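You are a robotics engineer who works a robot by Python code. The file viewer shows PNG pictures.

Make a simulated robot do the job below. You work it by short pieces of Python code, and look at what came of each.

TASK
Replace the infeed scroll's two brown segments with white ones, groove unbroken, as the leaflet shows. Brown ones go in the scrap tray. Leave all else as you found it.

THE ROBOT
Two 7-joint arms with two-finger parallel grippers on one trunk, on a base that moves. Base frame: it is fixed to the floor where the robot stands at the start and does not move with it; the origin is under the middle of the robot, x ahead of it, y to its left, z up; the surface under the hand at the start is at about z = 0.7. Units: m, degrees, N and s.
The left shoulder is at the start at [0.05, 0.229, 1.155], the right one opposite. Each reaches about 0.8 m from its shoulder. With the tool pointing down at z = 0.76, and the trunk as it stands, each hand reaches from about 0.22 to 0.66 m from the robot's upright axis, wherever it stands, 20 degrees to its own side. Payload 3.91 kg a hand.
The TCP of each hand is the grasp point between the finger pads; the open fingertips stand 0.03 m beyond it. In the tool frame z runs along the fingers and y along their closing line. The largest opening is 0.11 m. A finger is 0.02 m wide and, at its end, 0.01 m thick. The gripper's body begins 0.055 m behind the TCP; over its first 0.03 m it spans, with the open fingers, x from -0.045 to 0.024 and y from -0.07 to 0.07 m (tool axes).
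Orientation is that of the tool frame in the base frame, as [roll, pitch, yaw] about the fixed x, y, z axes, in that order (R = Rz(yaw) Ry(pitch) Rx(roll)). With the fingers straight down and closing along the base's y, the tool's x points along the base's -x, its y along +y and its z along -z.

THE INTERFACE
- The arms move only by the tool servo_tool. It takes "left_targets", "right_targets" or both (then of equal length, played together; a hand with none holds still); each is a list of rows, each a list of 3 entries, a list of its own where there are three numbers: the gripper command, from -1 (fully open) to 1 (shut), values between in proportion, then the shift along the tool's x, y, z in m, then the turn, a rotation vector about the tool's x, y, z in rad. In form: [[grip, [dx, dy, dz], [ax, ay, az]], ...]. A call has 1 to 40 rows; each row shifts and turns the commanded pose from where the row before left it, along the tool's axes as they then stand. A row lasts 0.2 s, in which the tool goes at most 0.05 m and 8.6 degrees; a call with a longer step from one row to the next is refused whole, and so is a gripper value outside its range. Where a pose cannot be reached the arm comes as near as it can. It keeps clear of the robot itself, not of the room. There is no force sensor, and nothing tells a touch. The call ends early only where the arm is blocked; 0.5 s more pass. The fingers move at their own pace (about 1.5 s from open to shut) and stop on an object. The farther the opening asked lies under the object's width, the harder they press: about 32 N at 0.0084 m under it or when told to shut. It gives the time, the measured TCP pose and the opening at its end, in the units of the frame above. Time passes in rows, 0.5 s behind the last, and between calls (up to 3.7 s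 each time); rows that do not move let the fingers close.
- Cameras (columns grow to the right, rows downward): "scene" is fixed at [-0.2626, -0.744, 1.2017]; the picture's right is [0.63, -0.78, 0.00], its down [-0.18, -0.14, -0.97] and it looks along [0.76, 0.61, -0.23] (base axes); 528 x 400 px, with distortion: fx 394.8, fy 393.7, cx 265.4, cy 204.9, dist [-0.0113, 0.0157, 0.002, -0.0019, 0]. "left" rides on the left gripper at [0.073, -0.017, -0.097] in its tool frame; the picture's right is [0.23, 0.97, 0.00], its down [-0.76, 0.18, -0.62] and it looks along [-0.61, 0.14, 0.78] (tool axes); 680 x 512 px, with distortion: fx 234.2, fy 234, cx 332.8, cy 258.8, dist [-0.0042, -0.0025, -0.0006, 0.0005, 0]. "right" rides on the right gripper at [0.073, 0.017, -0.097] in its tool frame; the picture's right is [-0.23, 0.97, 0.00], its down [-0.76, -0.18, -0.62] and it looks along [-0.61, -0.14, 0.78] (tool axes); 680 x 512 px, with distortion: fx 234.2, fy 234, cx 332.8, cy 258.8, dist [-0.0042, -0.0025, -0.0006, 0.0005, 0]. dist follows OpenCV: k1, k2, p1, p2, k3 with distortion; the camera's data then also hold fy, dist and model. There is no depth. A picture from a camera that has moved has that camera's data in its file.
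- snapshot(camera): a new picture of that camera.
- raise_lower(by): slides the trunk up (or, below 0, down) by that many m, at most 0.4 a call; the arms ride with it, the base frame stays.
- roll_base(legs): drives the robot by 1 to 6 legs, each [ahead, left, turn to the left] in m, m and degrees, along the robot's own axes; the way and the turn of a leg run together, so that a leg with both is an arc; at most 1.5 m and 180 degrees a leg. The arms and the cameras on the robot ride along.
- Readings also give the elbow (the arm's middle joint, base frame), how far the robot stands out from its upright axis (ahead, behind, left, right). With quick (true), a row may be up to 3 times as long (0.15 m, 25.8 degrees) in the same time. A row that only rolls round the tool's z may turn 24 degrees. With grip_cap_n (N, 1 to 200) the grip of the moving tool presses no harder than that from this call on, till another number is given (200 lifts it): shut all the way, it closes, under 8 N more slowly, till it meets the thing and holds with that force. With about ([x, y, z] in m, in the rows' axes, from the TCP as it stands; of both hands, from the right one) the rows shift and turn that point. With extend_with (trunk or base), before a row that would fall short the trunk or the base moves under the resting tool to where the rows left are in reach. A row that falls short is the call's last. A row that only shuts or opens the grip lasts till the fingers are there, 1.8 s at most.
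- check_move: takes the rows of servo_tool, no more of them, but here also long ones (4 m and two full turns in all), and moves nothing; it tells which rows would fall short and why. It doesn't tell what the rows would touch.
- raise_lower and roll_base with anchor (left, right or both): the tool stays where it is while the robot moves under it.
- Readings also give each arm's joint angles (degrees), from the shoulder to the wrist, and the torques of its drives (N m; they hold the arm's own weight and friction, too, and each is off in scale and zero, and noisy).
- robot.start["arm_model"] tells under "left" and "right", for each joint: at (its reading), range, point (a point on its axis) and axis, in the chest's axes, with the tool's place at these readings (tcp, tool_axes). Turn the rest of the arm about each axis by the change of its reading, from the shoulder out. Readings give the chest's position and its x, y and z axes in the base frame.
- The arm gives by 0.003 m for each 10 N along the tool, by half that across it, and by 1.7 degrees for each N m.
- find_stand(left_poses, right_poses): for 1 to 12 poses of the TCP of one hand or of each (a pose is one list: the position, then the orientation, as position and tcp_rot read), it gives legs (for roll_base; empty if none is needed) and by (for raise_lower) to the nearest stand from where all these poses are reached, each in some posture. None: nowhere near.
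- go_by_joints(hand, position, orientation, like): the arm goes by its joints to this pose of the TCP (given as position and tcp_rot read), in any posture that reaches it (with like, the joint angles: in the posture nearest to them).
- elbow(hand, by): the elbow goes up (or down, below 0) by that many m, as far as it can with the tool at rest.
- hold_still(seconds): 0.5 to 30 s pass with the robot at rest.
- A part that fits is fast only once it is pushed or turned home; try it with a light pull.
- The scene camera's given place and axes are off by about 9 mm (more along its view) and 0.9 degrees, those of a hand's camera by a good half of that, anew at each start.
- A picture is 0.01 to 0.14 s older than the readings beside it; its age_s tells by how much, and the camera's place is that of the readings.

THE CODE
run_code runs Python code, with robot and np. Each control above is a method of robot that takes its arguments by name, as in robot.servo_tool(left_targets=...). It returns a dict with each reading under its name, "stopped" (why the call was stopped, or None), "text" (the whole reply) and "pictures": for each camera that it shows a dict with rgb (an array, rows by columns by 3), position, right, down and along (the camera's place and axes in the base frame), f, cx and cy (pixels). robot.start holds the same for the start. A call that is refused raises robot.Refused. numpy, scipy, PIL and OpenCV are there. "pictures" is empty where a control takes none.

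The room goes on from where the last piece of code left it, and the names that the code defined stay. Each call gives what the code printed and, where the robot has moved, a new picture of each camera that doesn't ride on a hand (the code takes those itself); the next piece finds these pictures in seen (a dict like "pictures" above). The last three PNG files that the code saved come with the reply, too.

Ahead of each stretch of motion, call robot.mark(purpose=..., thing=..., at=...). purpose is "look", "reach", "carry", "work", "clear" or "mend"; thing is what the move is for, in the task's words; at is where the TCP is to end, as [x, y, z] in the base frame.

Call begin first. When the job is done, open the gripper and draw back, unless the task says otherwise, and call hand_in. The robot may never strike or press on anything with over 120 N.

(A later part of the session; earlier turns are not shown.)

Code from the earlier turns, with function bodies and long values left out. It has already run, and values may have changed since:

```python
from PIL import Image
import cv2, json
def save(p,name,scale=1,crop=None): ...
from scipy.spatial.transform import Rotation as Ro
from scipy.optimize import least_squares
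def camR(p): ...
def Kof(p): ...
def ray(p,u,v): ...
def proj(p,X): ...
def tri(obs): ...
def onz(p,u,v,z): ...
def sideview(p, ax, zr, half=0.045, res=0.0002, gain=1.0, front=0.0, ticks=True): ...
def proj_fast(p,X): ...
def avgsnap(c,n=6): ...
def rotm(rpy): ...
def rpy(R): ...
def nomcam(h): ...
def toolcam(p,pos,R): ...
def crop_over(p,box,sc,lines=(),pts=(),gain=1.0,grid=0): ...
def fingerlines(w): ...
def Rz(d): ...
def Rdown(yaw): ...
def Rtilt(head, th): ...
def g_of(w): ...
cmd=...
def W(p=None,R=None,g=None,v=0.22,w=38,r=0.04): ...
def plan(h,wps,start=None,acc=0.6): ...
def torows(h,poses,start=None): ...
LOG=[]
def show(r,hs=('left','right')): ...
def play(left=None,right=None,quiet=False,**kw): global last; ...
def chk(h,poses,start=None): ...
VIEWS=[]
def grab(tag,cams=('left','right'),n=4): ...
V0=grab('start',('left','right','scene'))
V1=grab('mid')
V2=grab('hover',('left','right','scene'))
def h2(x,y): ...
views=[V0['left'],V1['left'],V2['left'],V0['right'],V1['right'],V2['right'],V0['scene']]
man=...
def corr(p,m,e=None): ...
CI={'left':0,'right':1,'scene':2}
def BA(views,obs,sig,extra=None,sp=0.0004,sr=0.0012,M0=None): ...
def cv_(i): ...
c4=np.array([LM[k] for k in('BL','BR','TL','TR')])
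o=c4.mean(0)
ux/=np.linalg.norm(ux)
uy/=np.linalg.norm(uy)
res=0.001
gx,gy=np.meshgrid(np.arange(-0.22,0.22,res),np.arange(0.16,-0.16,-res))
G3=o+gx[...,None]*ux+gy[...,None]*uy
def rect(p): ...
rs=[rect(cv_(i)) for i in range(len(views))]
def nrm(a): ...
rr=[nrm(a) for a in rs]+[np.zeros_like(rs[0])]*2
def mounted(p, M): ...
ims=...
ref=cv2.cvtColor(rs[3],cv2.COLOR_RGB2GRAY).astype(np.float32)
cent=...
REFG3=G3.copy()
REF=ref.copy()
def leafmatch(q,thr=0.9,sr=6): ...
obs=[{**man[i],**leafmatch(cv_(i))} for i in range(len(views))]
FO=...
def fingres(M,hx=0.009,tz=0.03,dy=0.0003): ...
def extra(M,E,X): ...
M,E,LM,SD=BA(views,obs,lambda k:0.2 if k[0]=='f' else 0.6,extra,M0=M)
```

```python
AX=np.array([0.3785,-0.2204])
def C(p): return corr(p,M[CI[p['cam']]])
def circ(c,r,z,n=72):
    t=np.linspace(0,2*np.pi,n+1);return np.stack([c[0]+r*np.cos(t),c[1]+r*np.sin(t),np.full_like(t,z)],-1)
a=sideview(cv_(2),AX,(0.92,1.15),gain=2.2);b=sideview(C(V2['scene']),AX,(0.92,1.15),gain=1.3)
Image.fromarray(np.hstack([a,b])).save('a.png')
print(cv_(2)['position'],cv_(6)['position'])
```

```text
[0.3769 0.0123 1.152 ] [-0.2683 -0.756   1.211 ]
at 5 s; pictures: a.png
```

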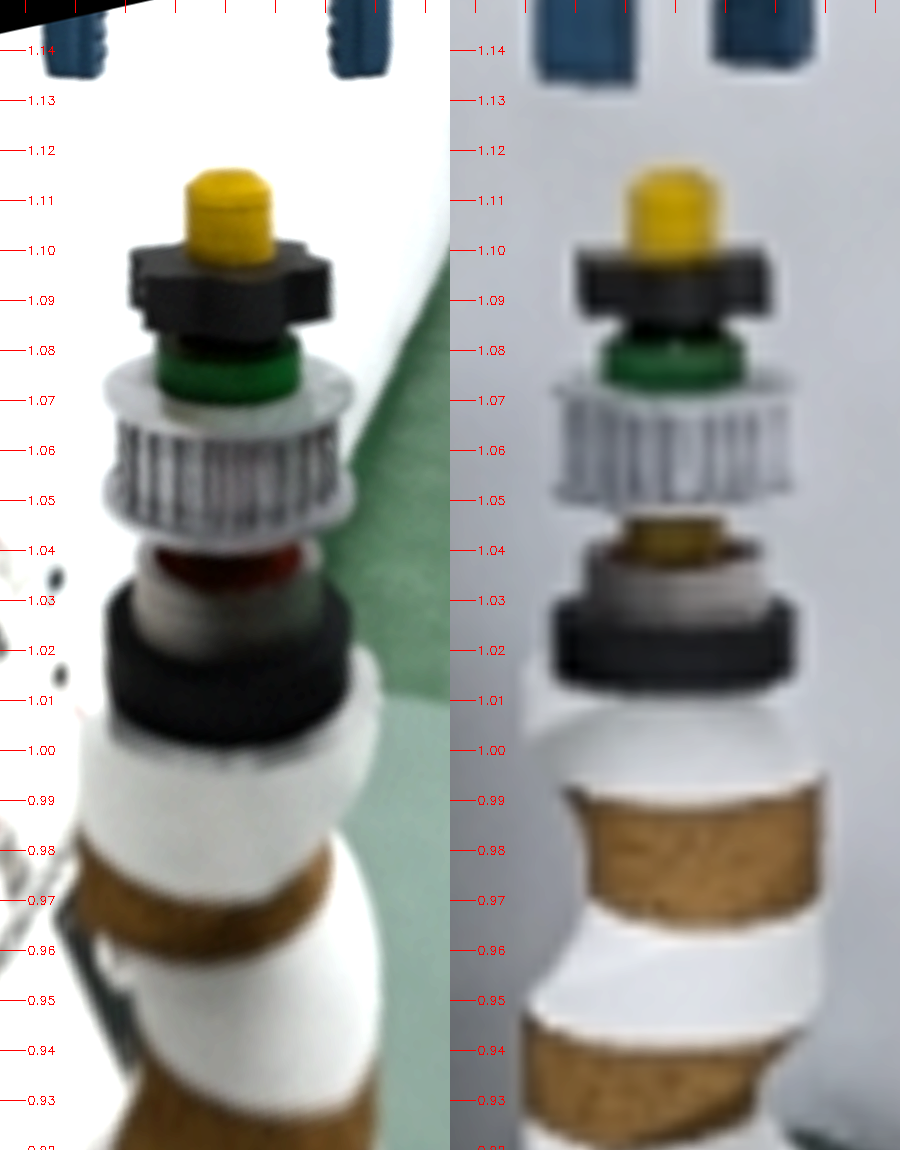

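```python
AXR=np.array([0.3786,-0.2197])
def at(xy,z): return np.array([xy[0],xy[1],z])
robot.mark(purpose='reach',thing='yellow cap',at=list(at(AXR,1.129)))
play(right=plan('right',[W(at(AXR,1.129),None,g_of(0.032),v=0.08)]))
def look2(tag,zr=(1.02,1.15),rbox=(250,170,410,290),name='a.png',half=0.045):
    V=grab(tag,('left','right','scene'))
    lv=corr(V['left'],M[0],E[2]) if np.linalg.norm(V['left']['position']-views[2]['position'])<0.002 else C(V['left'])
    a=sideview(lv,AX,zr,gain=2.0,half=half);b=sideview(C(V['scene']),AX,zr,gain=1.3,half=half)
    sc=a.shape[0]/(rbox[3]-rbox[1]);c=crop_over(V['right'],rbox,sc,gain=1.5,grid=20);c=cv2.resize(c,(c.shape[1],a.shape[0]))
    Image.fromarray(np.hstack([a,b,c])).save(name);return V
V3=look2('capgrip')
```

```text
right pos [ 0.3783 -0.2192  1.1291] err mm [-0.3  0.5  0.1] rot err [0.1 0.  0.3] w 0.0316 
   q [-27.0, 136.4, 44.1, 113.6, -50.1, 80.4, -41.8] tq [9.0, 3.38, 4.75, -2.65, 0.15, 0.16, 0.06] elb [0.167, -0.4332, 1.3556]
t 5.6 chest [0.0002, 0.0001, 1.1545] stopped None
at 6 s; pictures: scene, a.png
```

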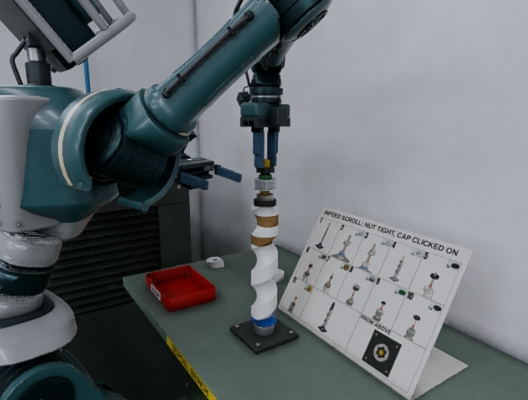

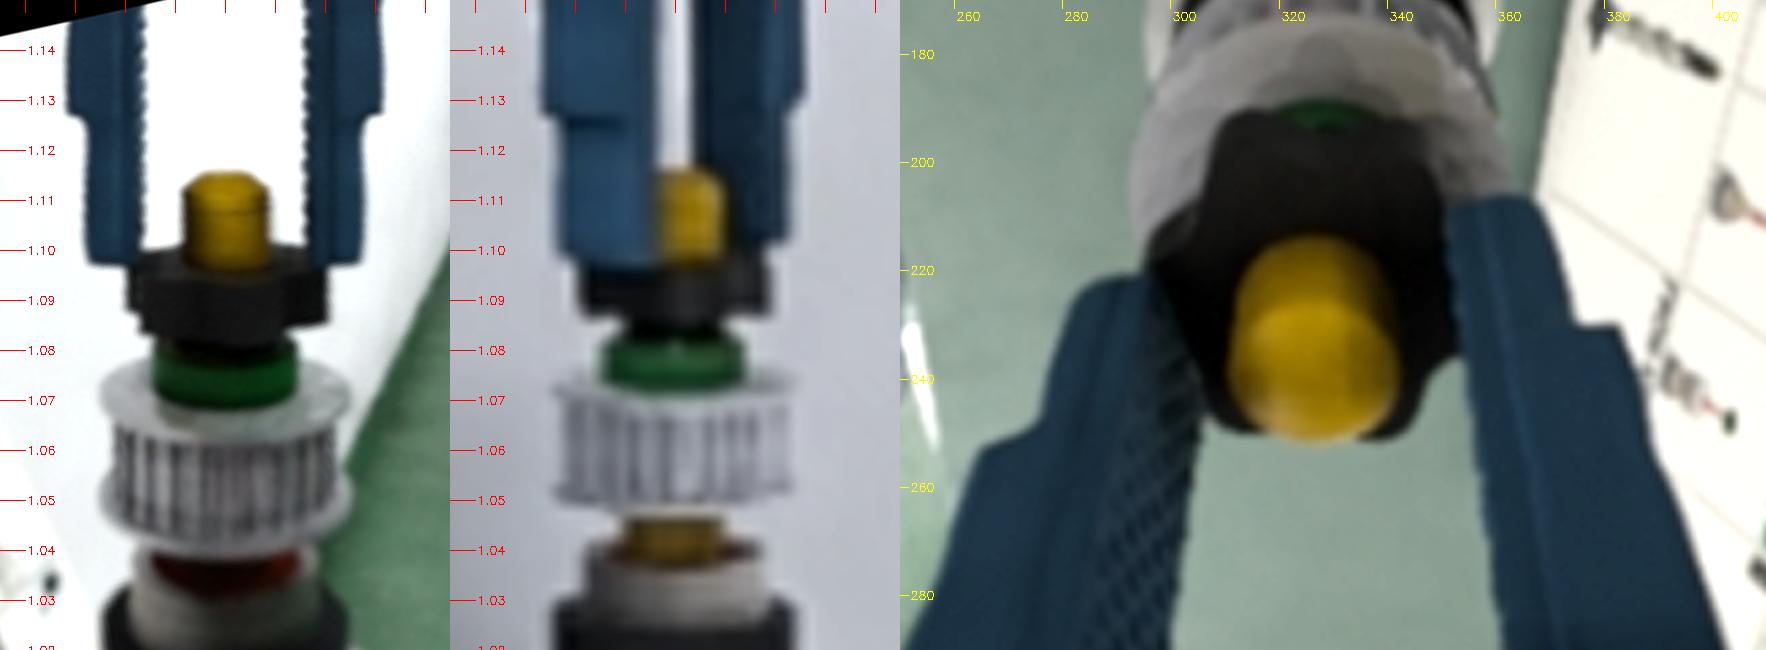

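```python
def grip(h,g,cap=None,quiet=False):
    kw={} if cap is None else dict(grip_cap_n=cap)
    return play(**{h:[(cmd[h][0],cmd[h][1],g)]},quiet=quiet,**kw)
robot.mark(purpose='work',thing='yellow cap',at=list(at(AXR,1.16)))
grip('right',1.0,30)
REFS={}
REFS['cap_on']=look2('cap_on',name='a.png')
play(right=plan('right',[W(at(AXR,1.14),v=0.02),W(at(AXR,1.16),v=0.06)]))
REFS['cap_off']=look2('cap_off',name='b.png')
```

```text
right pos [ 0.3782 -0.2193  1.1292] err mm [-0.4  0.4  0.2] rot err [0.1 0.  0.2] w 0.0166 
   q [-27.0, 136.4, 44.1, 113.6, -50.1, 80.4, -41.8] tq [9.22, 4.0, 5.39, -3.35, 0.08, -0.07, 0.05] elb [0.167, -0.4332, 1.3556]
t 6.3 chest [0.0002, 0.0001, 1.1544] stopped None
right pos [ 0.3796 -0.2188  1.1596] err mm [ 1.   0.9 -0.4] rot err [0.1 0.  0.2] w 0.0166 
   q [-24.9, 137.4, 45.6, 110.0, -47.1, 84.6, -43.5] tq [9.07, 4.08, 5.41, -3.83, 0.06, -0.03, 0.07] elb [0.1606, -0.4268, 1.3665]
t 7.7 chest [0.0002, 0.0001, 1.1544] stopped None
at 8 s; pictures: scene, a.png, b.png
```

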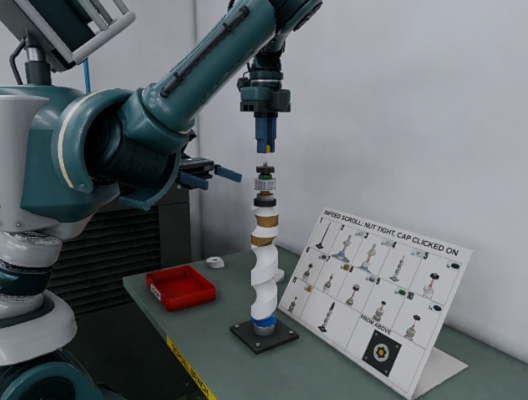

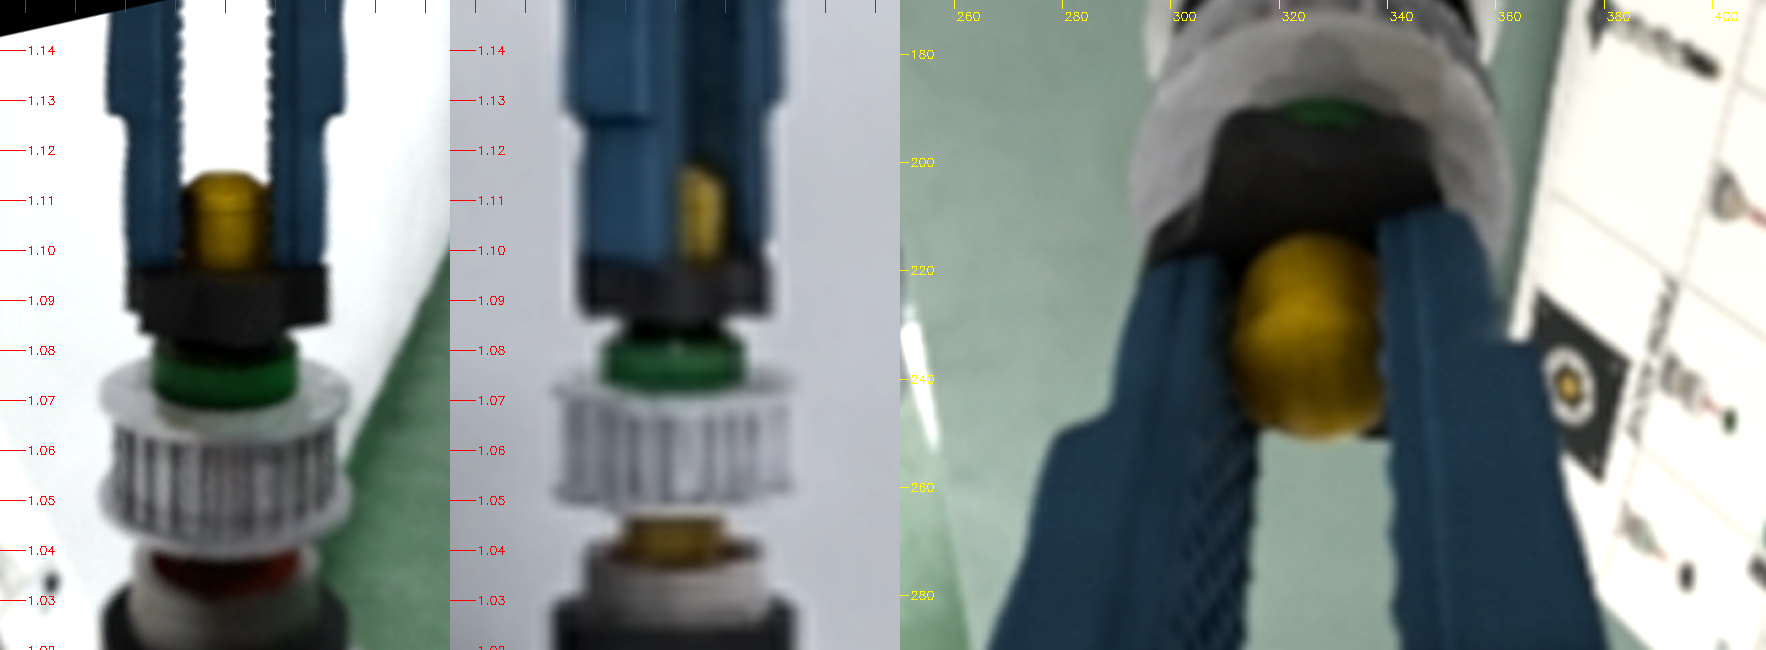

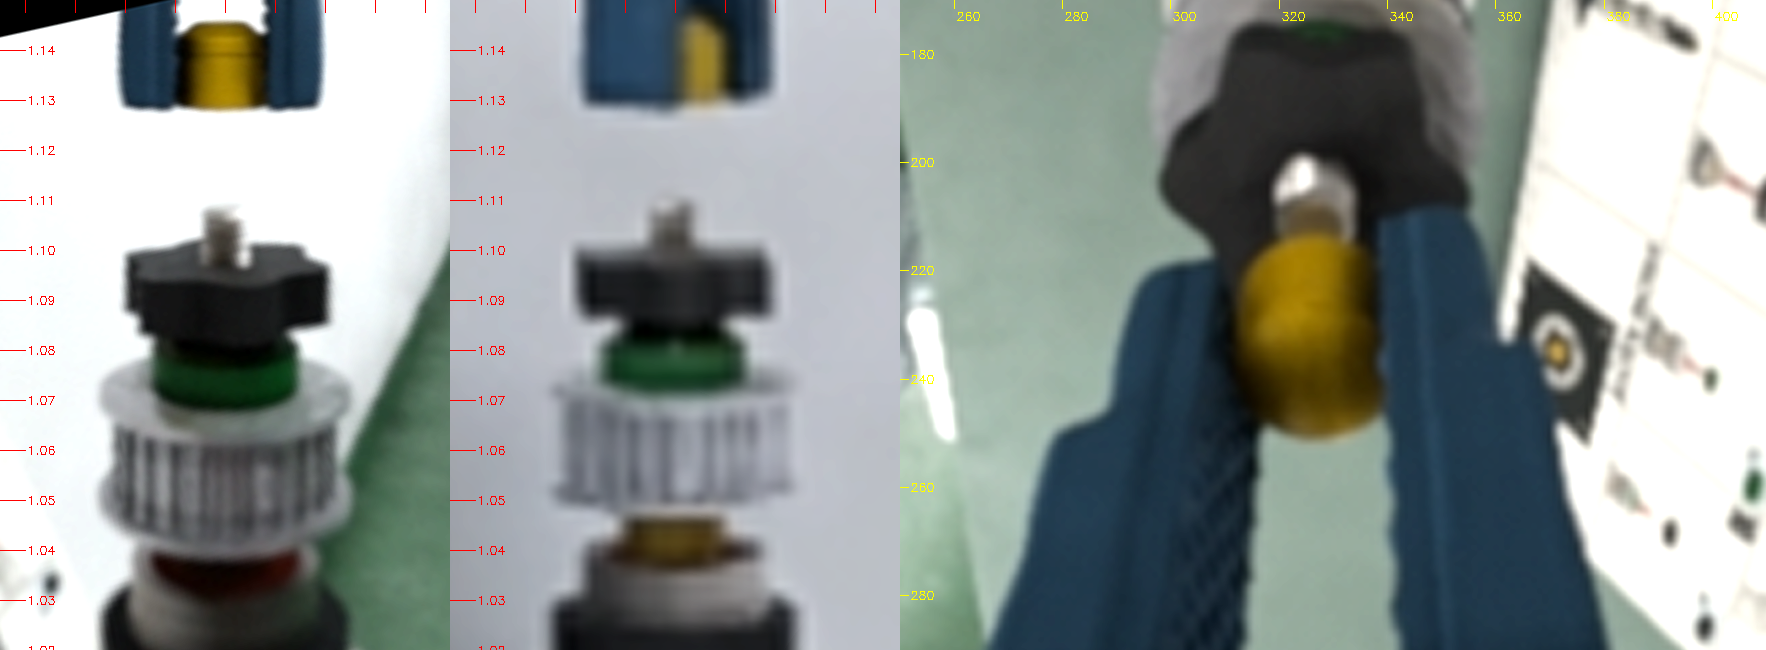

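```python
TA=-16.4
def uv(u,v): return (Rz(TA)@np.array([u,v,0]))[:2]
def sq(c,hs,z,a=TA): return np.array([at(c+(Rz(a)@np.array([sx*hs,sy*hs,0]))[:2],z) for sx,sy in((1,1),(1,-1),(-1,-1),(-1,1),(1,1))])
PARK=dict(cap=uv(0.38,-0.45),nut=uv(0.455,-0.44),green=uv(0.46,-0.37),bush=uv(0.46,-0.30),pulley=uv(0.38,-0.375),bearing=uv(0.38,-0.295))
print(PARK)
Image.fromarray(crop_over(cv_(6),(220,305,310,365),14,[sq(AX,0.06,0.700),sq(AX,0.06,0.712)],gain=2)).save('a.png')
Image.fromarray(crop_over(cv_(3),(130,0,500,280),3.5,[circ(p,0.025,0.7) for p in PARK.values()]+[circ(uv(.295,v),.03,.7) for v in(-.27,-.43)],gain=1.3)).save('b.png')
pr=plan('right',[W([0.33,-0.36,1.14],Rdown(60),r=0.1),W(at(PARK['cap'],0.80),Rdown(TA),r=0.05),W(at(PARK['cap'],0.745),v=0.12),W(at(PARK['cap'],0.7295),v=0.03)])
print(len(pr));chk('right',pr)
```

```text
{'cap': array([ 0.2375, -0.539 ]), 'nut': array([ 0.3123, -0.5506]), 'green': array([ 0.3368, -0.4848]), 'bush': array([ 0.3566, -0.4177]), 'pulley': array([ 0.2587, -0.467 ]), 'bearing': array([ 0.2812, -0.3903])}
20
every row is in reach
at 8 s; pictures: scene, a.png, b.png
```

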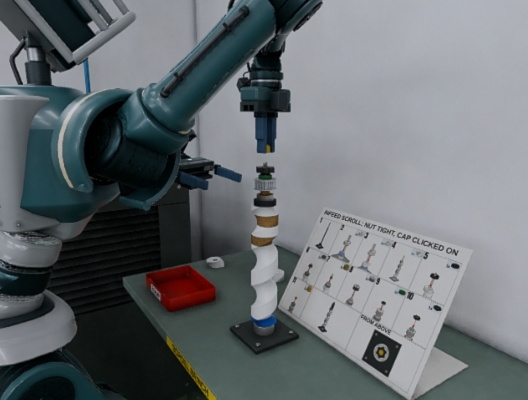

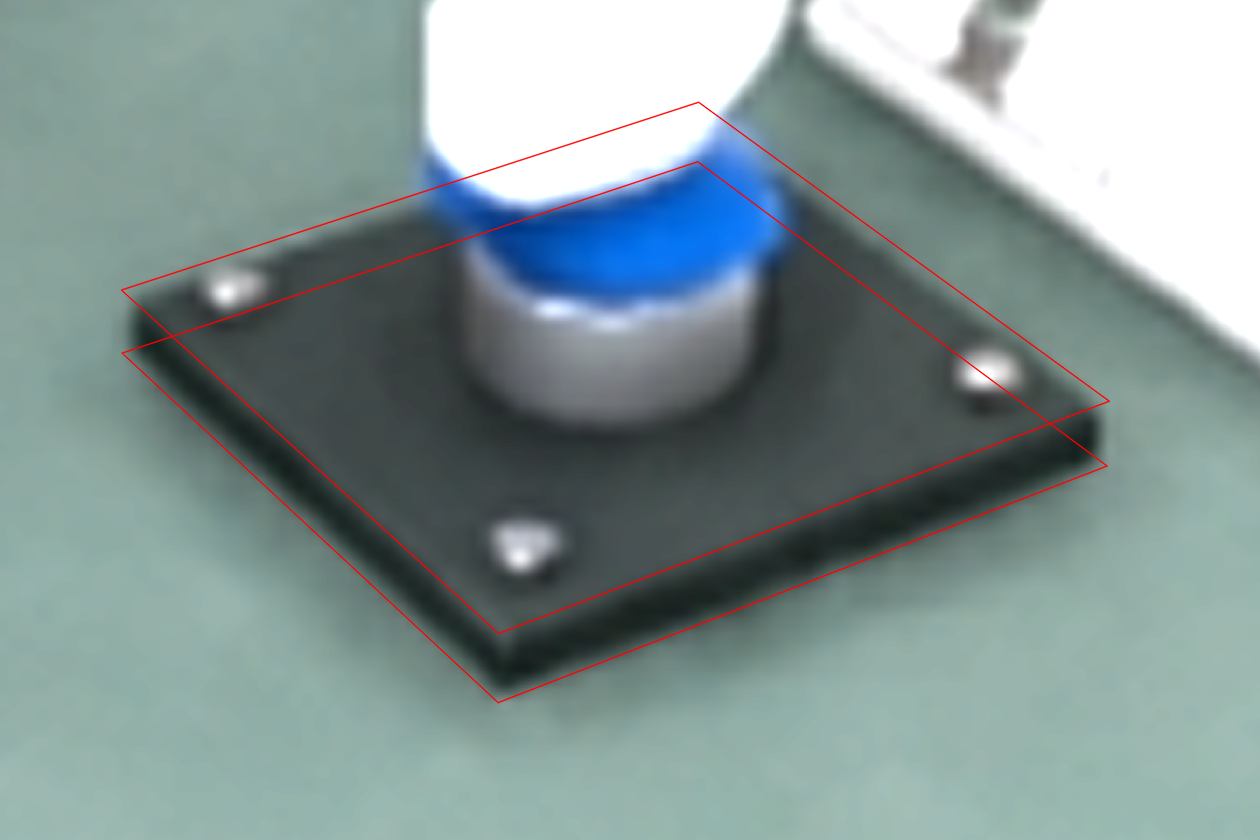

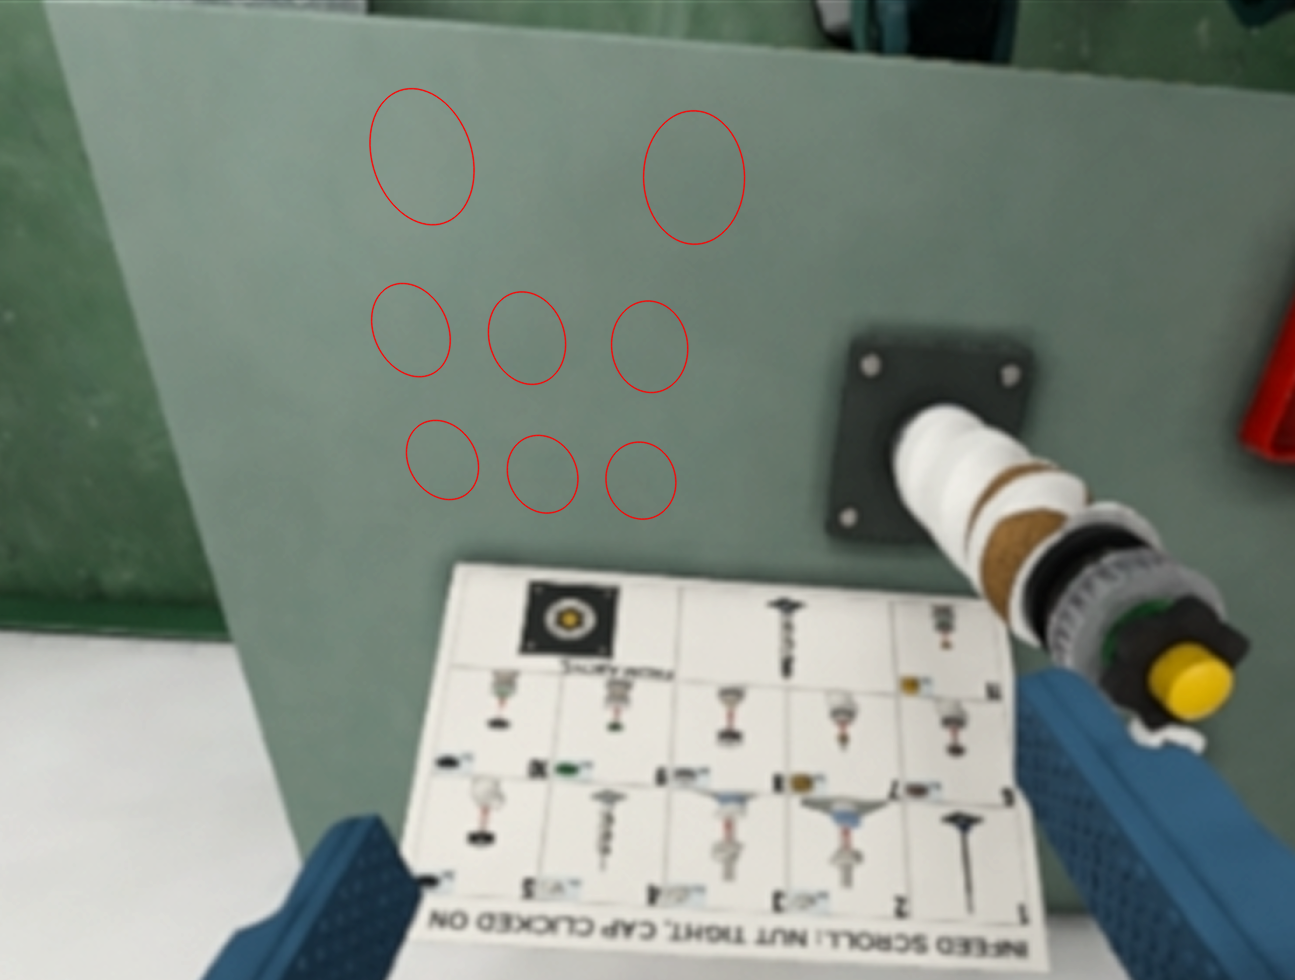

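```python
robot.mark(purpose='carry',thing='yellow cap',at=list(at(PARK['cap'],0.7305)))
pr=plan('right',[W([0.33,-0.36,1.14],Rdown(60),r=0.1),W(at(PARK['cap'],0.80),Rdown(TA),r=0.05),W(at(PARK['cap'],0.742),v=0.12),W(at(PARK['cap'],0.7305),v=0.025)])
play(right=pr)
V=grab('cap_park',('right',));REFS['cap_park']=V
def camerr(h,p):
    pos,Rm=nomcam(h);R=camR(p)@Rm.T;T=np.array(p['position'])-R@pos
    return np.round((T-p['cmd'][0])*1e3,1),np.round(np.degrees(Ro.from_matrix(R@p['cmd'][1].T).as_rotvec()),2)
for p in VIEWS:
    if p['cam']!='scene': print(p['cam'],p['tag'],*camerr(p['cam'],p))
save(V['right'],'r.png',2)
Image.fromarray(np.hstack([crop_over(x['right'],(270,180,390,290),7,gain=1.5,grid=20) for x in(REFS['cap_off'],V)])).save('a.png')
```

```text
right pos [ 0.2375 -0.5385  0.7302] err mm [ 0.   0.5 -0.3] rot err [0.06 0.19 0.2 ] w 0.0166 
   q [-36.1, 51.3, 24.3, 97.3, -123.1, 78.0, 7.0] tq [1.48, 8.31, 6.16, 3.8, -0.01, -0.14, 0.08] elb [-0.0439, -0.478, 0.9924]
t 12.0 chest [-0.0008, 0.0, 1.1563] stopped None
left start [-1.3  1.7 -0.1] [-0.04 -0.04  0.17]
right start [ 0.8 -0.   0.1] [0.01 0.08 0.13]
left mid [-0.9  1.7  0.3] [-0.11  0.12  0.12]
right mid [ 0.7 -0.1  1.1] [ 0.04 -0.27  0.31]
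left hover [-1.2 -0.7  1.2] [-0.01 -0.27  0.27]
right hover [ 0.5 -0.9  1.6] [0.05 0.01 0.27]
left capgrip [-0.6  0.3  0.8] [ 0.09 -0.26  0.23]
right capgrip [-0.1 -0.4  1.7] [0.17 0.05 0.21]
left cap_on [-0.7  0.2  0.8] [ 0.09 -0.25  0.22]
right cap_on [-0.3 -0.5  1.8] [0.15 0.02 0.2 ]
left cap_off [-0.7  0.3  0.7] [ 0.08 -0.25  0.23]
right cap_off [ 1.4 -0.1  0.7] [ 0.08 -0.1   0.31]
right cap_park [ 1.5 -0.4 -0.1] [0.04 0.15 0.16]
at 12 s; pictures: scene, r.png, a.png
```

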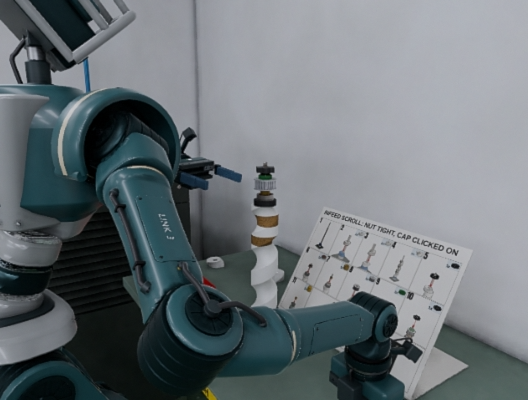

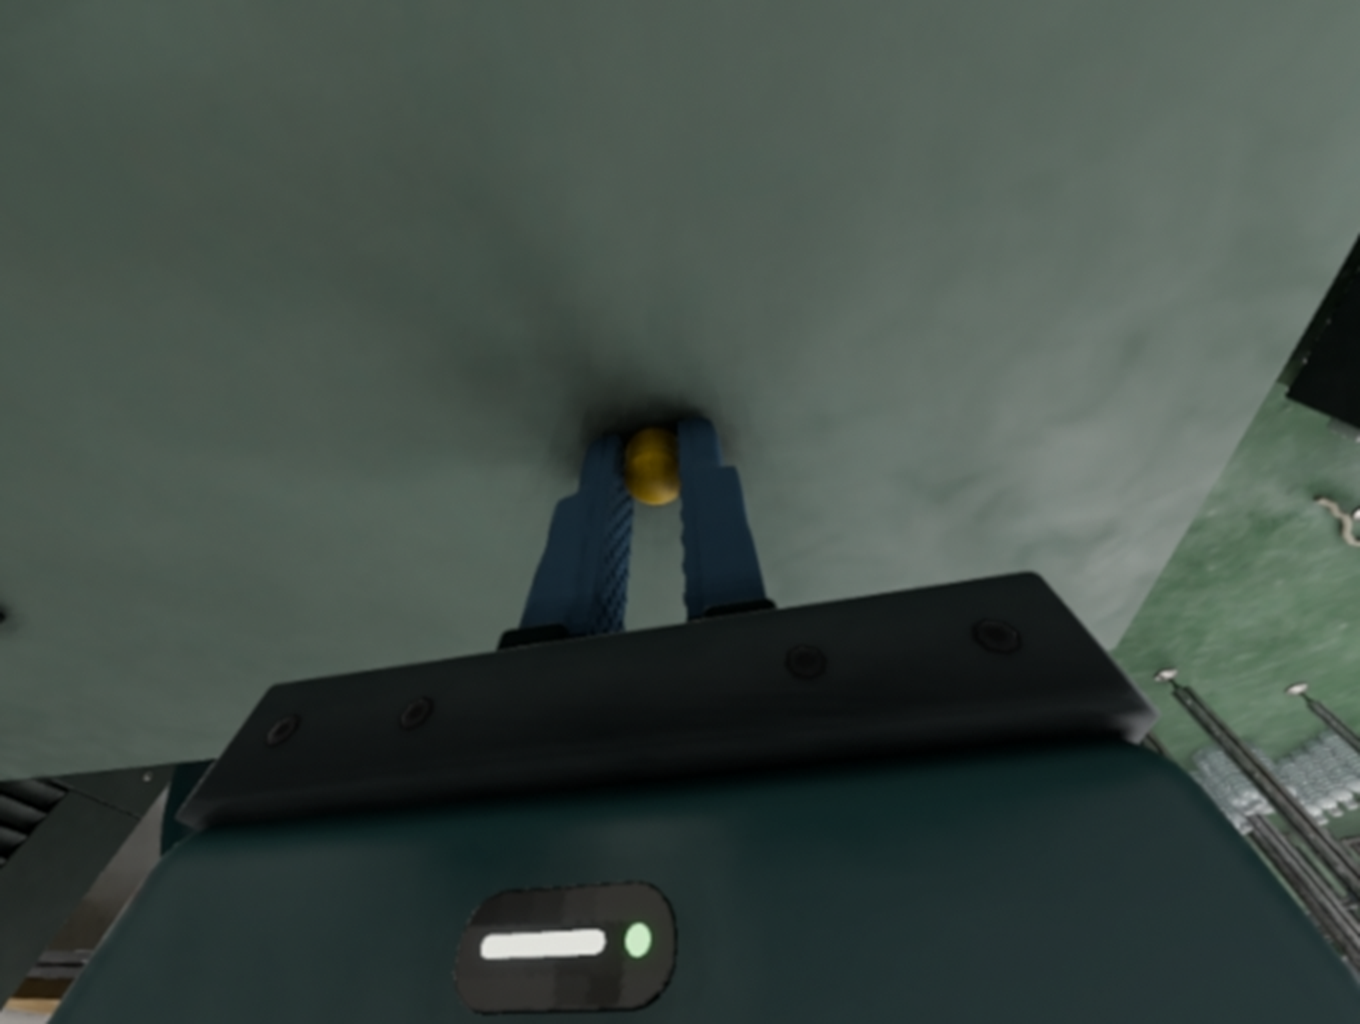

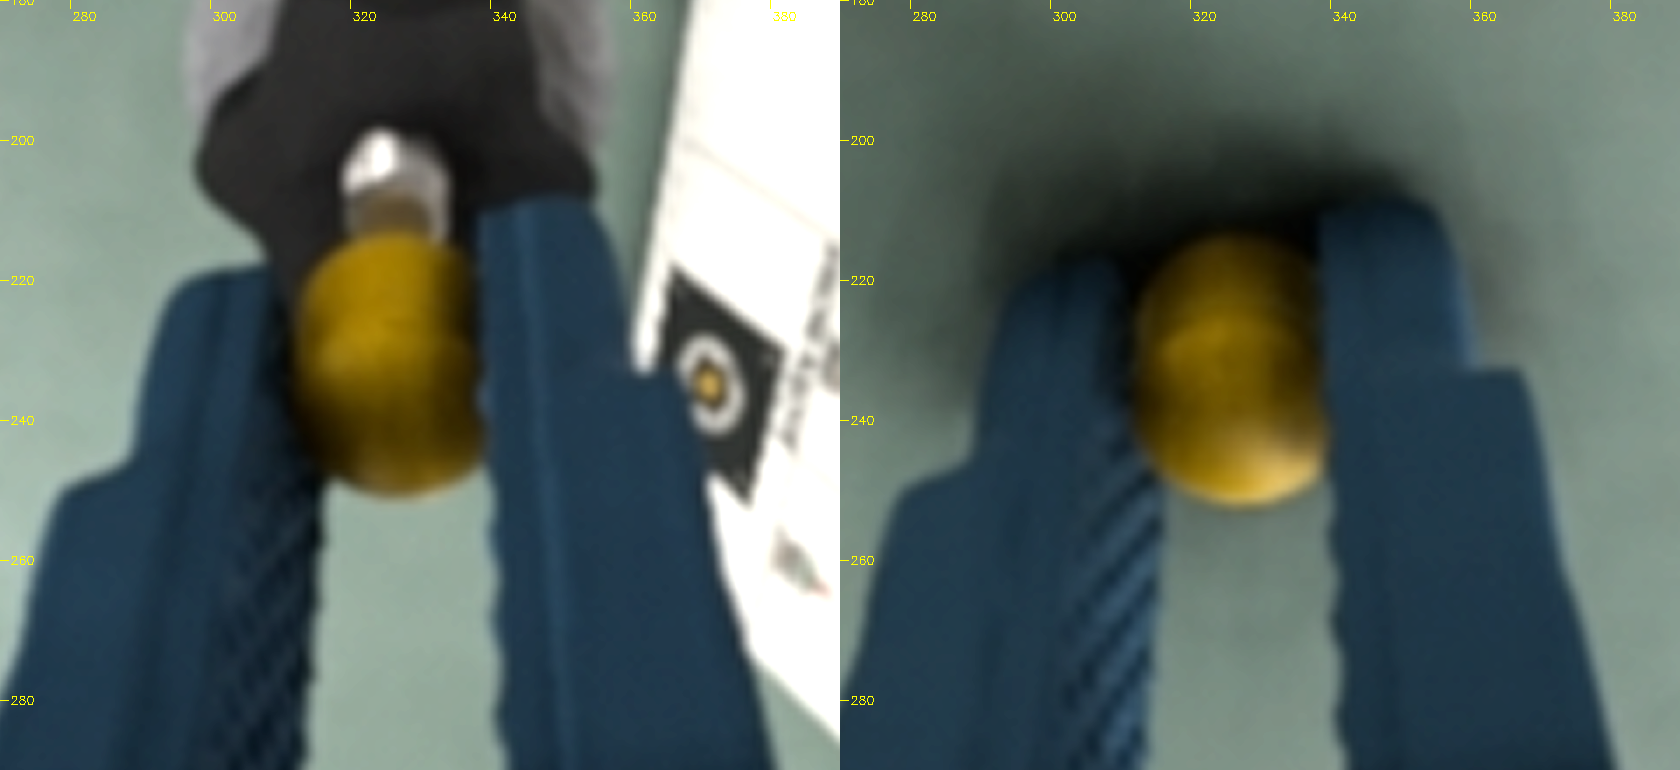

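```python
def topview(p,c,z,half=0.04,res=0.0002,gain=1.5,lines=(),spokes=True):
    s=np.arange(-half,half,res);XX,YY=np.meshgrid(s,-s)   # picture: right=+x, up=+y
    X=np.stack([c[0]+XX,c[1]+YY,np.full_like(XX,z)],-1);u_=proj_fast(p,X).astype(np.float32)
    im=np.ascontiguousarray(np.clip(cv2.remap(p['rgb'],u_[...,0],u_[...,1],cv2.INTER_CUBIC)*float(gain),0,255).astype(np.uint8))
    px=lambda P:np.stack([(P[...,0]-c[0]+half)/res,(half-(P[...,1]-c[1]))/res],-1)
    for ln in lines: cv2.polylines(im,[np.round(px(np.array(ln))*16).astype(np.int32)],False,(255,0,0),1,cv2.LINE_AA,4)
    if spokes:
        for a in range(0,360,10):
            d=np.array([np.cos(np.radians(a)),np.sin(np.radians(a))]);q=px(np.array([c[:2]+d*half*(.85 if a%30==0 else .93),c[:2]+d*half*.98]))
            cv2.line(im,tuple(q[0].astype(int).tolist()),tuple(q[1].astype(int).tolist()),(255,255,0),1)
    return im
ims=[topview(p,AX,1.097,0.03,0.00012,gain=2.5,lines=[circ(AX,0.021,0)]) for p in(cv_(4),cv_(5),C(REFS['cap_off']['right']))]
Image.fromarray(np.hstack(ims)).save('a.png')
```

```text
at 12 s; pictures: a.png
```

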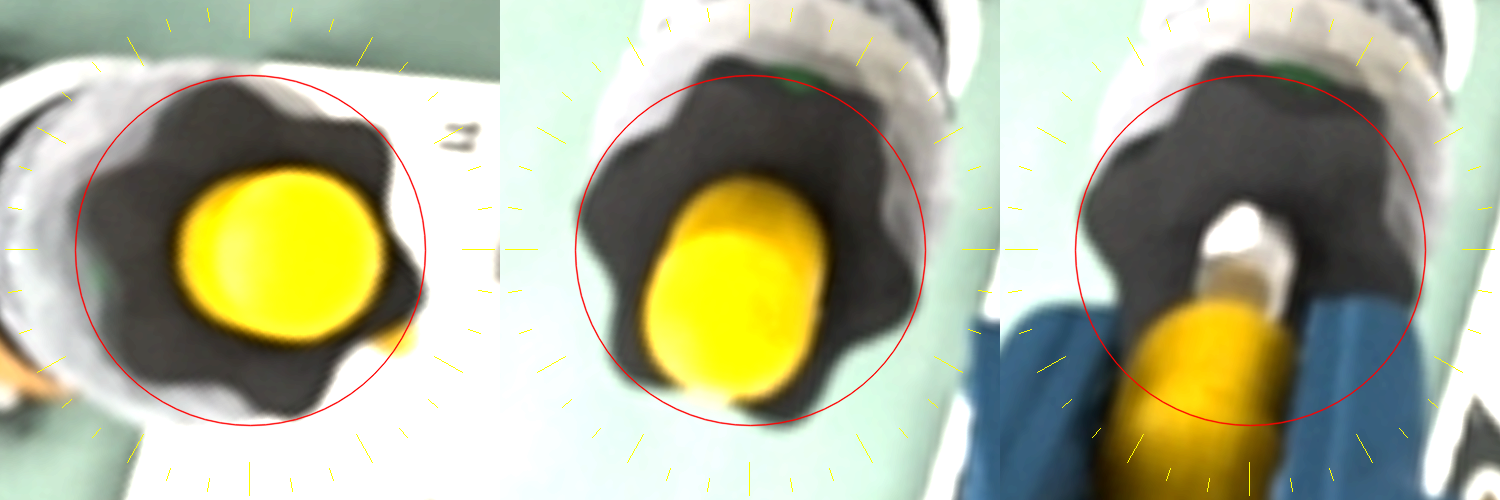

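```python
PP={}  # parked poses
PP['cap']=[np.array(cmd['right'][0]),np.array(cmd['right'][1])]
robot.mark(purpose='clear',thing='yellow cap',at=list(at(PARK['cap'],0.78)))
grip('right',g_of(0.036),quiet=True)
REFS['cap_rel']=grab('cap_rel',('right',))
robot.mark(purpose='reach',thing='star nut',at=list(at(AXR,1.1125)))
pr=plan('right',[W(at(PARK['cap'],0.80),v=0.15,r=0.04),W([0.32,-0.38,1.15],Rdown(-60),g_of(0.056),r=0.1),W(at(AXR,1.175),Rdown(-76.4),r=0.025),W(at(AXR,1.1125),v=0.07)])
play(right=pr)
V=look2('nut_pre');print(camerr('right',V['right']))
Image.fromarray(np.hstack([crop_over(x['right'],(270,180,390,290),7,gain=1.5,grid=20) for x in(REFS['cap_park'],REFS['cap_rel'])])).save('b.png')
```

```text
right pos [ 0.3793 -0.2199  1.1107] err mm [ 0.7 -0.2 -1.8] rot err [ 0.14 -0.17 -0.  ] w 0.0558 
   q [-42.4, 128.4, 61.3, 115.6, -60.5, 87.9, 132.5] tq [10.21, 3.25, 5.82, -2.37, -0.01, -0.09, 0.08] elb [0.1958, -0.4597, 1.2986]
t 17.1 chest [-0.0009, 0.0, 1.1558] stopped None
(array([-0.1, -3.5,  0.6]), array([-0.08, -0.14, -0.12]))
at 17 s; pictures: scene, a.png, b.png
```

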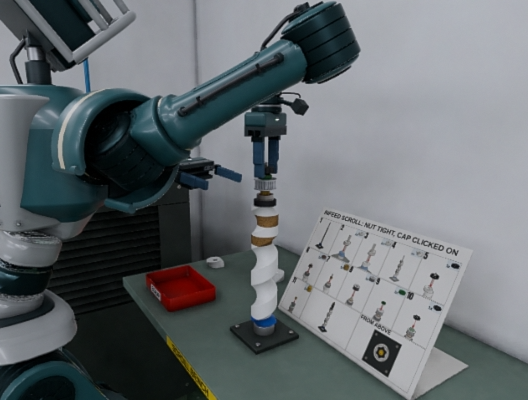

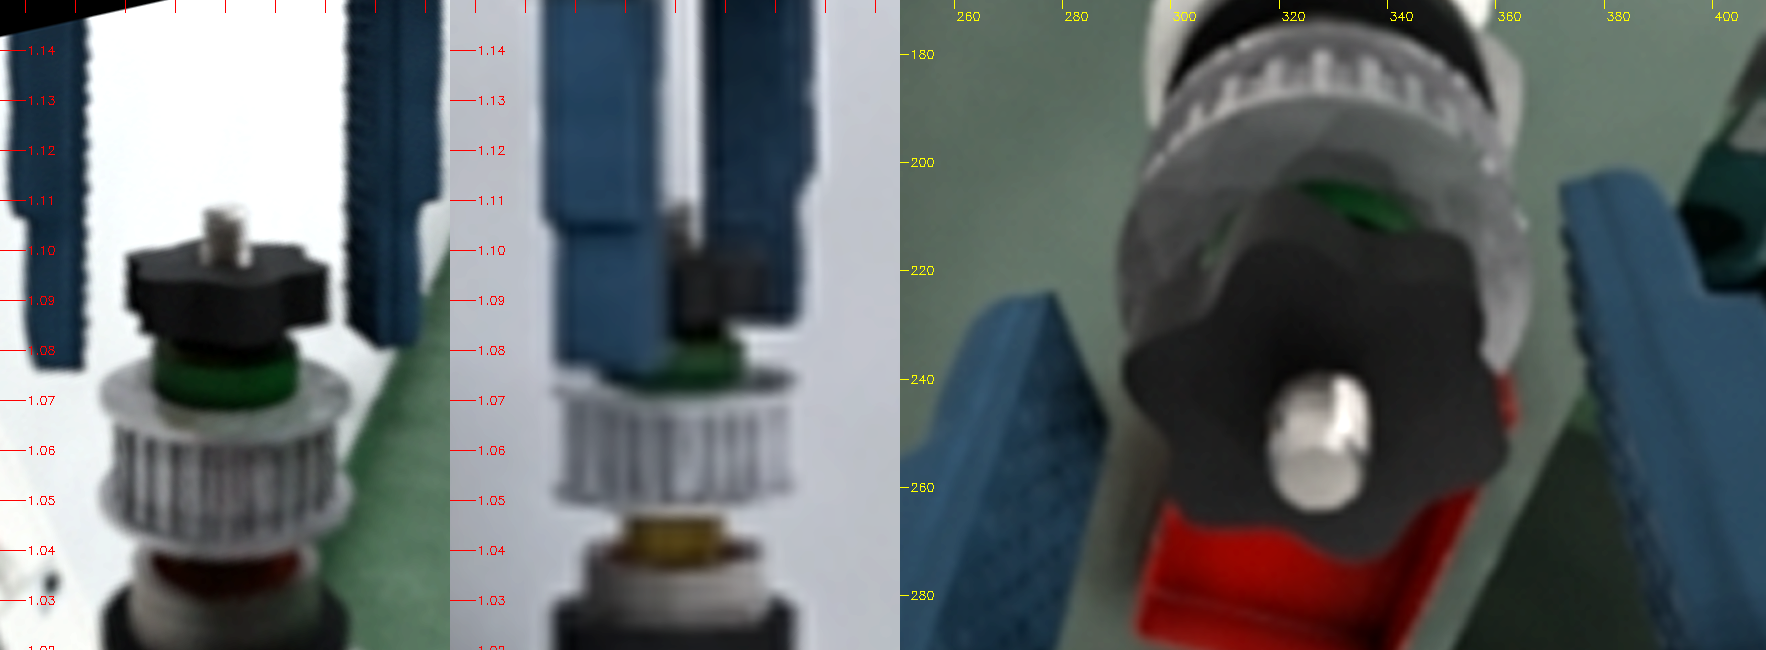

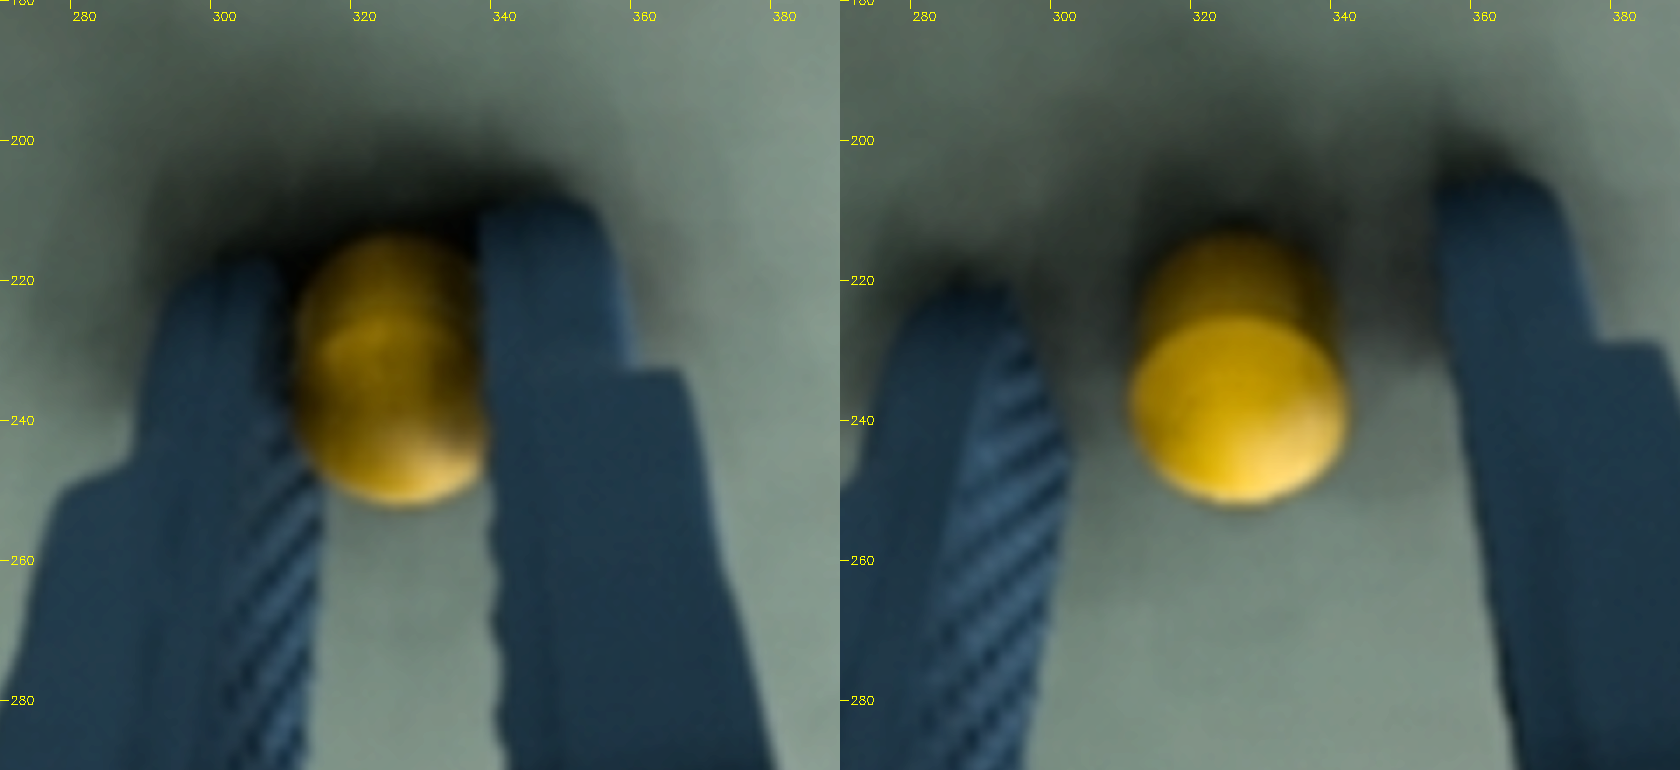

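```python
def tv(p,T,Rt):
    q=mounted(p,M);return toolcam(p,np.array(T)+Rt@q['position'],Rt@camR(q))
p=V['right']
q=tv(p,at(AX,1.1107),cmd['right'][1])
Image.fromarray(crop_over(q,(265,165,405,290),9,[circ(AX,.004,1.108),circ(AX,.004,1.097),circ(AX,.025,1.073),circ(AX,.025,1.051),circ(AX,.021,1.097)]+[at(AX,1.1107)+l@cmd['right'][1].T for l in fingerlines(0.0558)],gain=1.6,grid=20)).save('a.png')
```

```text
at 17 s; pictures: a.png
```

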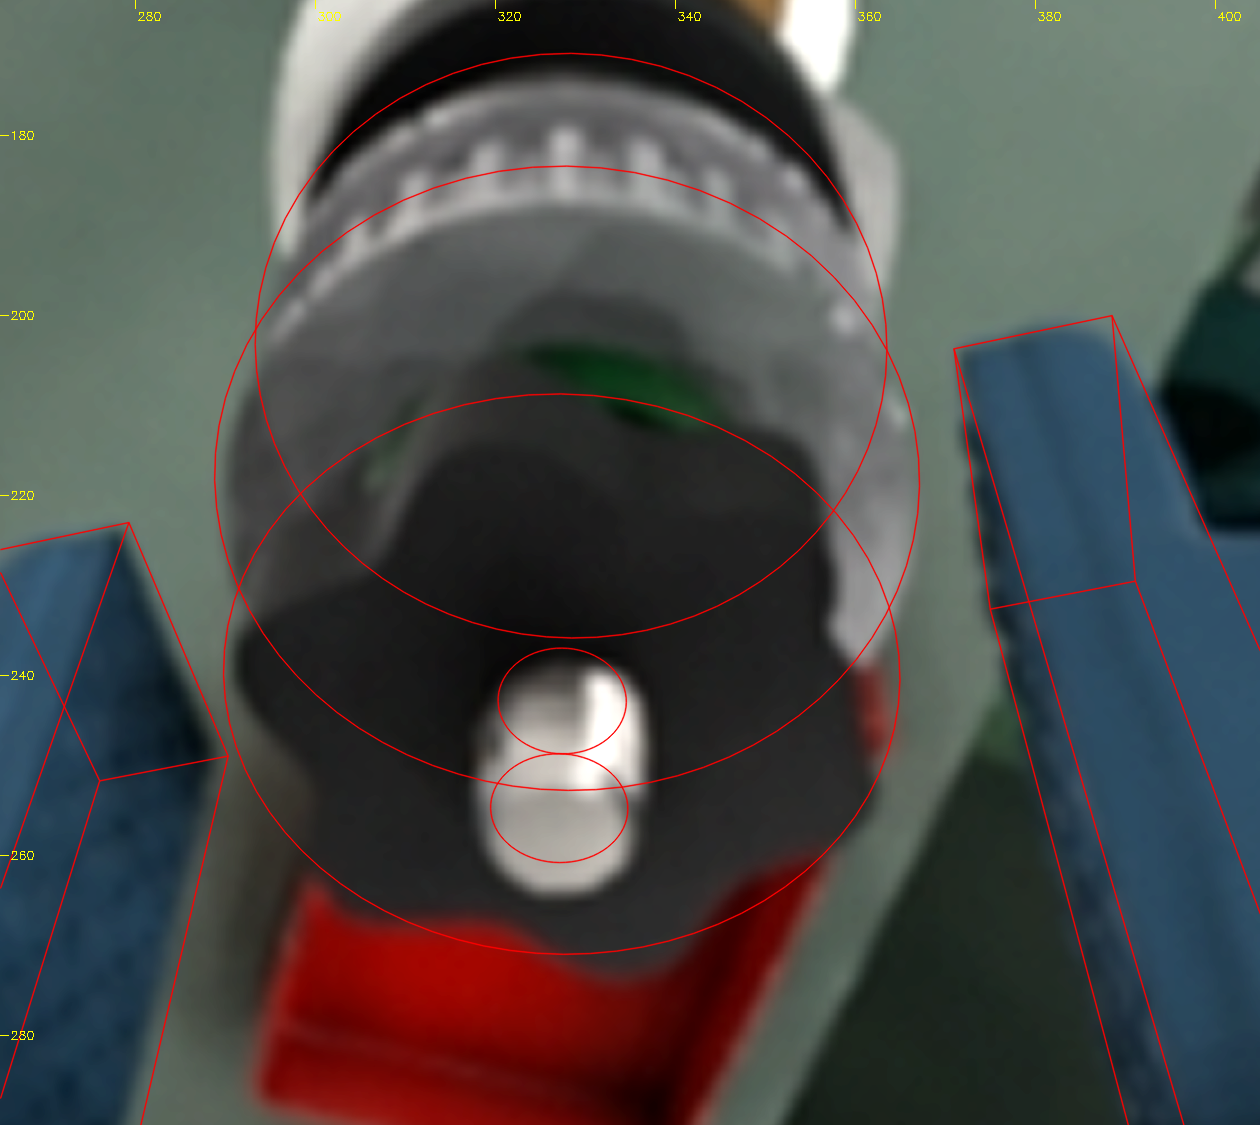

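```python
AM=robot.start['arm_model']
def FK(h,q,chest=(0,0,1.1546),full=False):
    m=AM[h];R=np.eye(3);t=np.zeros(3);pts=[]
    for i in range(7):
        a=np.array(m['axis'][i]);a=a/np.linalg.norm(a);p=np.array(m['point'][i]);pts.append(R@p+t+chest)
        Q=Ro.from_rotvec(a*np.radians(q[i]-m['at'][i])).as_matrix();t=t+R@(p-Q@p);R=R@Q
    T=R@np.array(m['tcp'])+t+chest;Rt=R@np.array(m['tool_axes']).T
    return (T,Rt,np.array(pts)) if full else (T,Rt)
for c,r in LOG:
    for h in('right','left'):
        T,Rt=FK(h,r[h+'_joint angles'],np.array(r['chest position']))
        print(h[0],r['time_s'],'FK',np.round((T-c[h][0])*1e3,1),np.round(np.degrees(Ro.from_matrix(Rt@c[h][1].T).as_rotvec()),2),'read',np.round((np.array(r[h+'_position'])-c[h][0])*1e3,1),end=' | ')
    print(r['robot x, y, heading'])
p=REFS['cap_off']['right'];q=tv(p,at(AX,1.1605),Rdown(90))
a=crop_over(q,(285,155,375,260),9,[circ(AX,.004,1.108),circ(AX,.004,1.097),circ(AX,.025,1.073),circ(AX,.021,1.097)],gain=1.6,grid=20)
p=V3['right'];q=tv(p,at(AX,1.1295),Rdown(90))
b=crop_over(q,(285,155,375,260),9,[circ(AX,.0088,1.099),circ(AX,.0088,1.111),circ(AX,.025,1.073),circ(AX,.021,1.097)],gain=1.6,grid=20)
Image.fromarray(np.hstack([a,b])).save('a.png')
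```

```text
r 2.6 FK [ 0.2  1.1 -1. ] [ 0.02 -0.22  0.26] read [-0.8  2.3  0.1] | l 2.6 FK [1.1 0.4 0.3] [0.06 0.05 0.12] read [ 2.2 -0.3  1.6] | [-0.002, -0.0012, -0.1]
r 4.7 FK [-0.  -0.3  0.2] [0.02 0.07 0.29] read [-0.7  0.2  1.3] | l 4.7 FK [ 0.8 -0.6  0.1] [ 0.09 -0.25  0.43] read [ 0.1 -1.3  0.4] | [-0.002, -0.0012, -0.1]
r 5.6 FK [-0.   0.2  0.6] [ 0.1  -0.02  0.22] read [-0.3  0.5  0.1] | l 5.6 FK [-0.  -1.2  0.2] [ 0.2  -0.21  0.19] read [ 0.  -1.4  0.5] | [-0.002, -0.0012, -0.1]
r 6.3 FK [-0.   0.2  0.5] [ 0.1  -0.02  0.22] read [-0.4  0.4  0.2] | l 6.3 FK [-0.  -1.2  0.1] [ 0.2  -0.21  0.19] read [-0.1 -1.5  0.4] | [-0.002, -0.0012, -0.1]
r 7.7 FK [ 0.5  0.4 -0.1] [0.1  0.01 0.28] read [ 1.   0.9 -0.4] | l 7.7 FK [ 0.5 -0.6  0.1] [ 0.2  -0.21  0.29] read [ 0.  -1.4  0.4] | [-0.002, -0.0012, -0.1]
r 12.0 FK [-0.   0.5 -0.4] [0.2  0.15 0.17] read [ 0.   0.5 -0.3] | l 12.0 FK [-0.6 -1.3  1.1] [ 0.16 -0.28  0.23] read [ 0.  -1.5  0.5] | [-0.002, -0.0012, -0.1]
r 12.6 FK [-0.   0.5 -0.4] [0.2  0.15 0.17] read [-0.1  0.7 -0.3] | l 12.6 FK [-0.6 -1.3  1.1] [ 0.16 -0.28  0.23] read [ 0.  -1.4  0.4] | [-0.002, -0.0012, -0.1]
r 17.1 FK [-1.1 -1.3 -0.7] [ 0.16 -0.19  0.04] read [ 0.7 -0.2 -1.8] | l 17.1 FK [-0.9 -0.7  0.5] [ 0.22 -0.21  0.25] read [ 0.  -1.5  0.5] | [-0.002, -0.0012, -0.1]
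at 17 s; pictures: a.png
```

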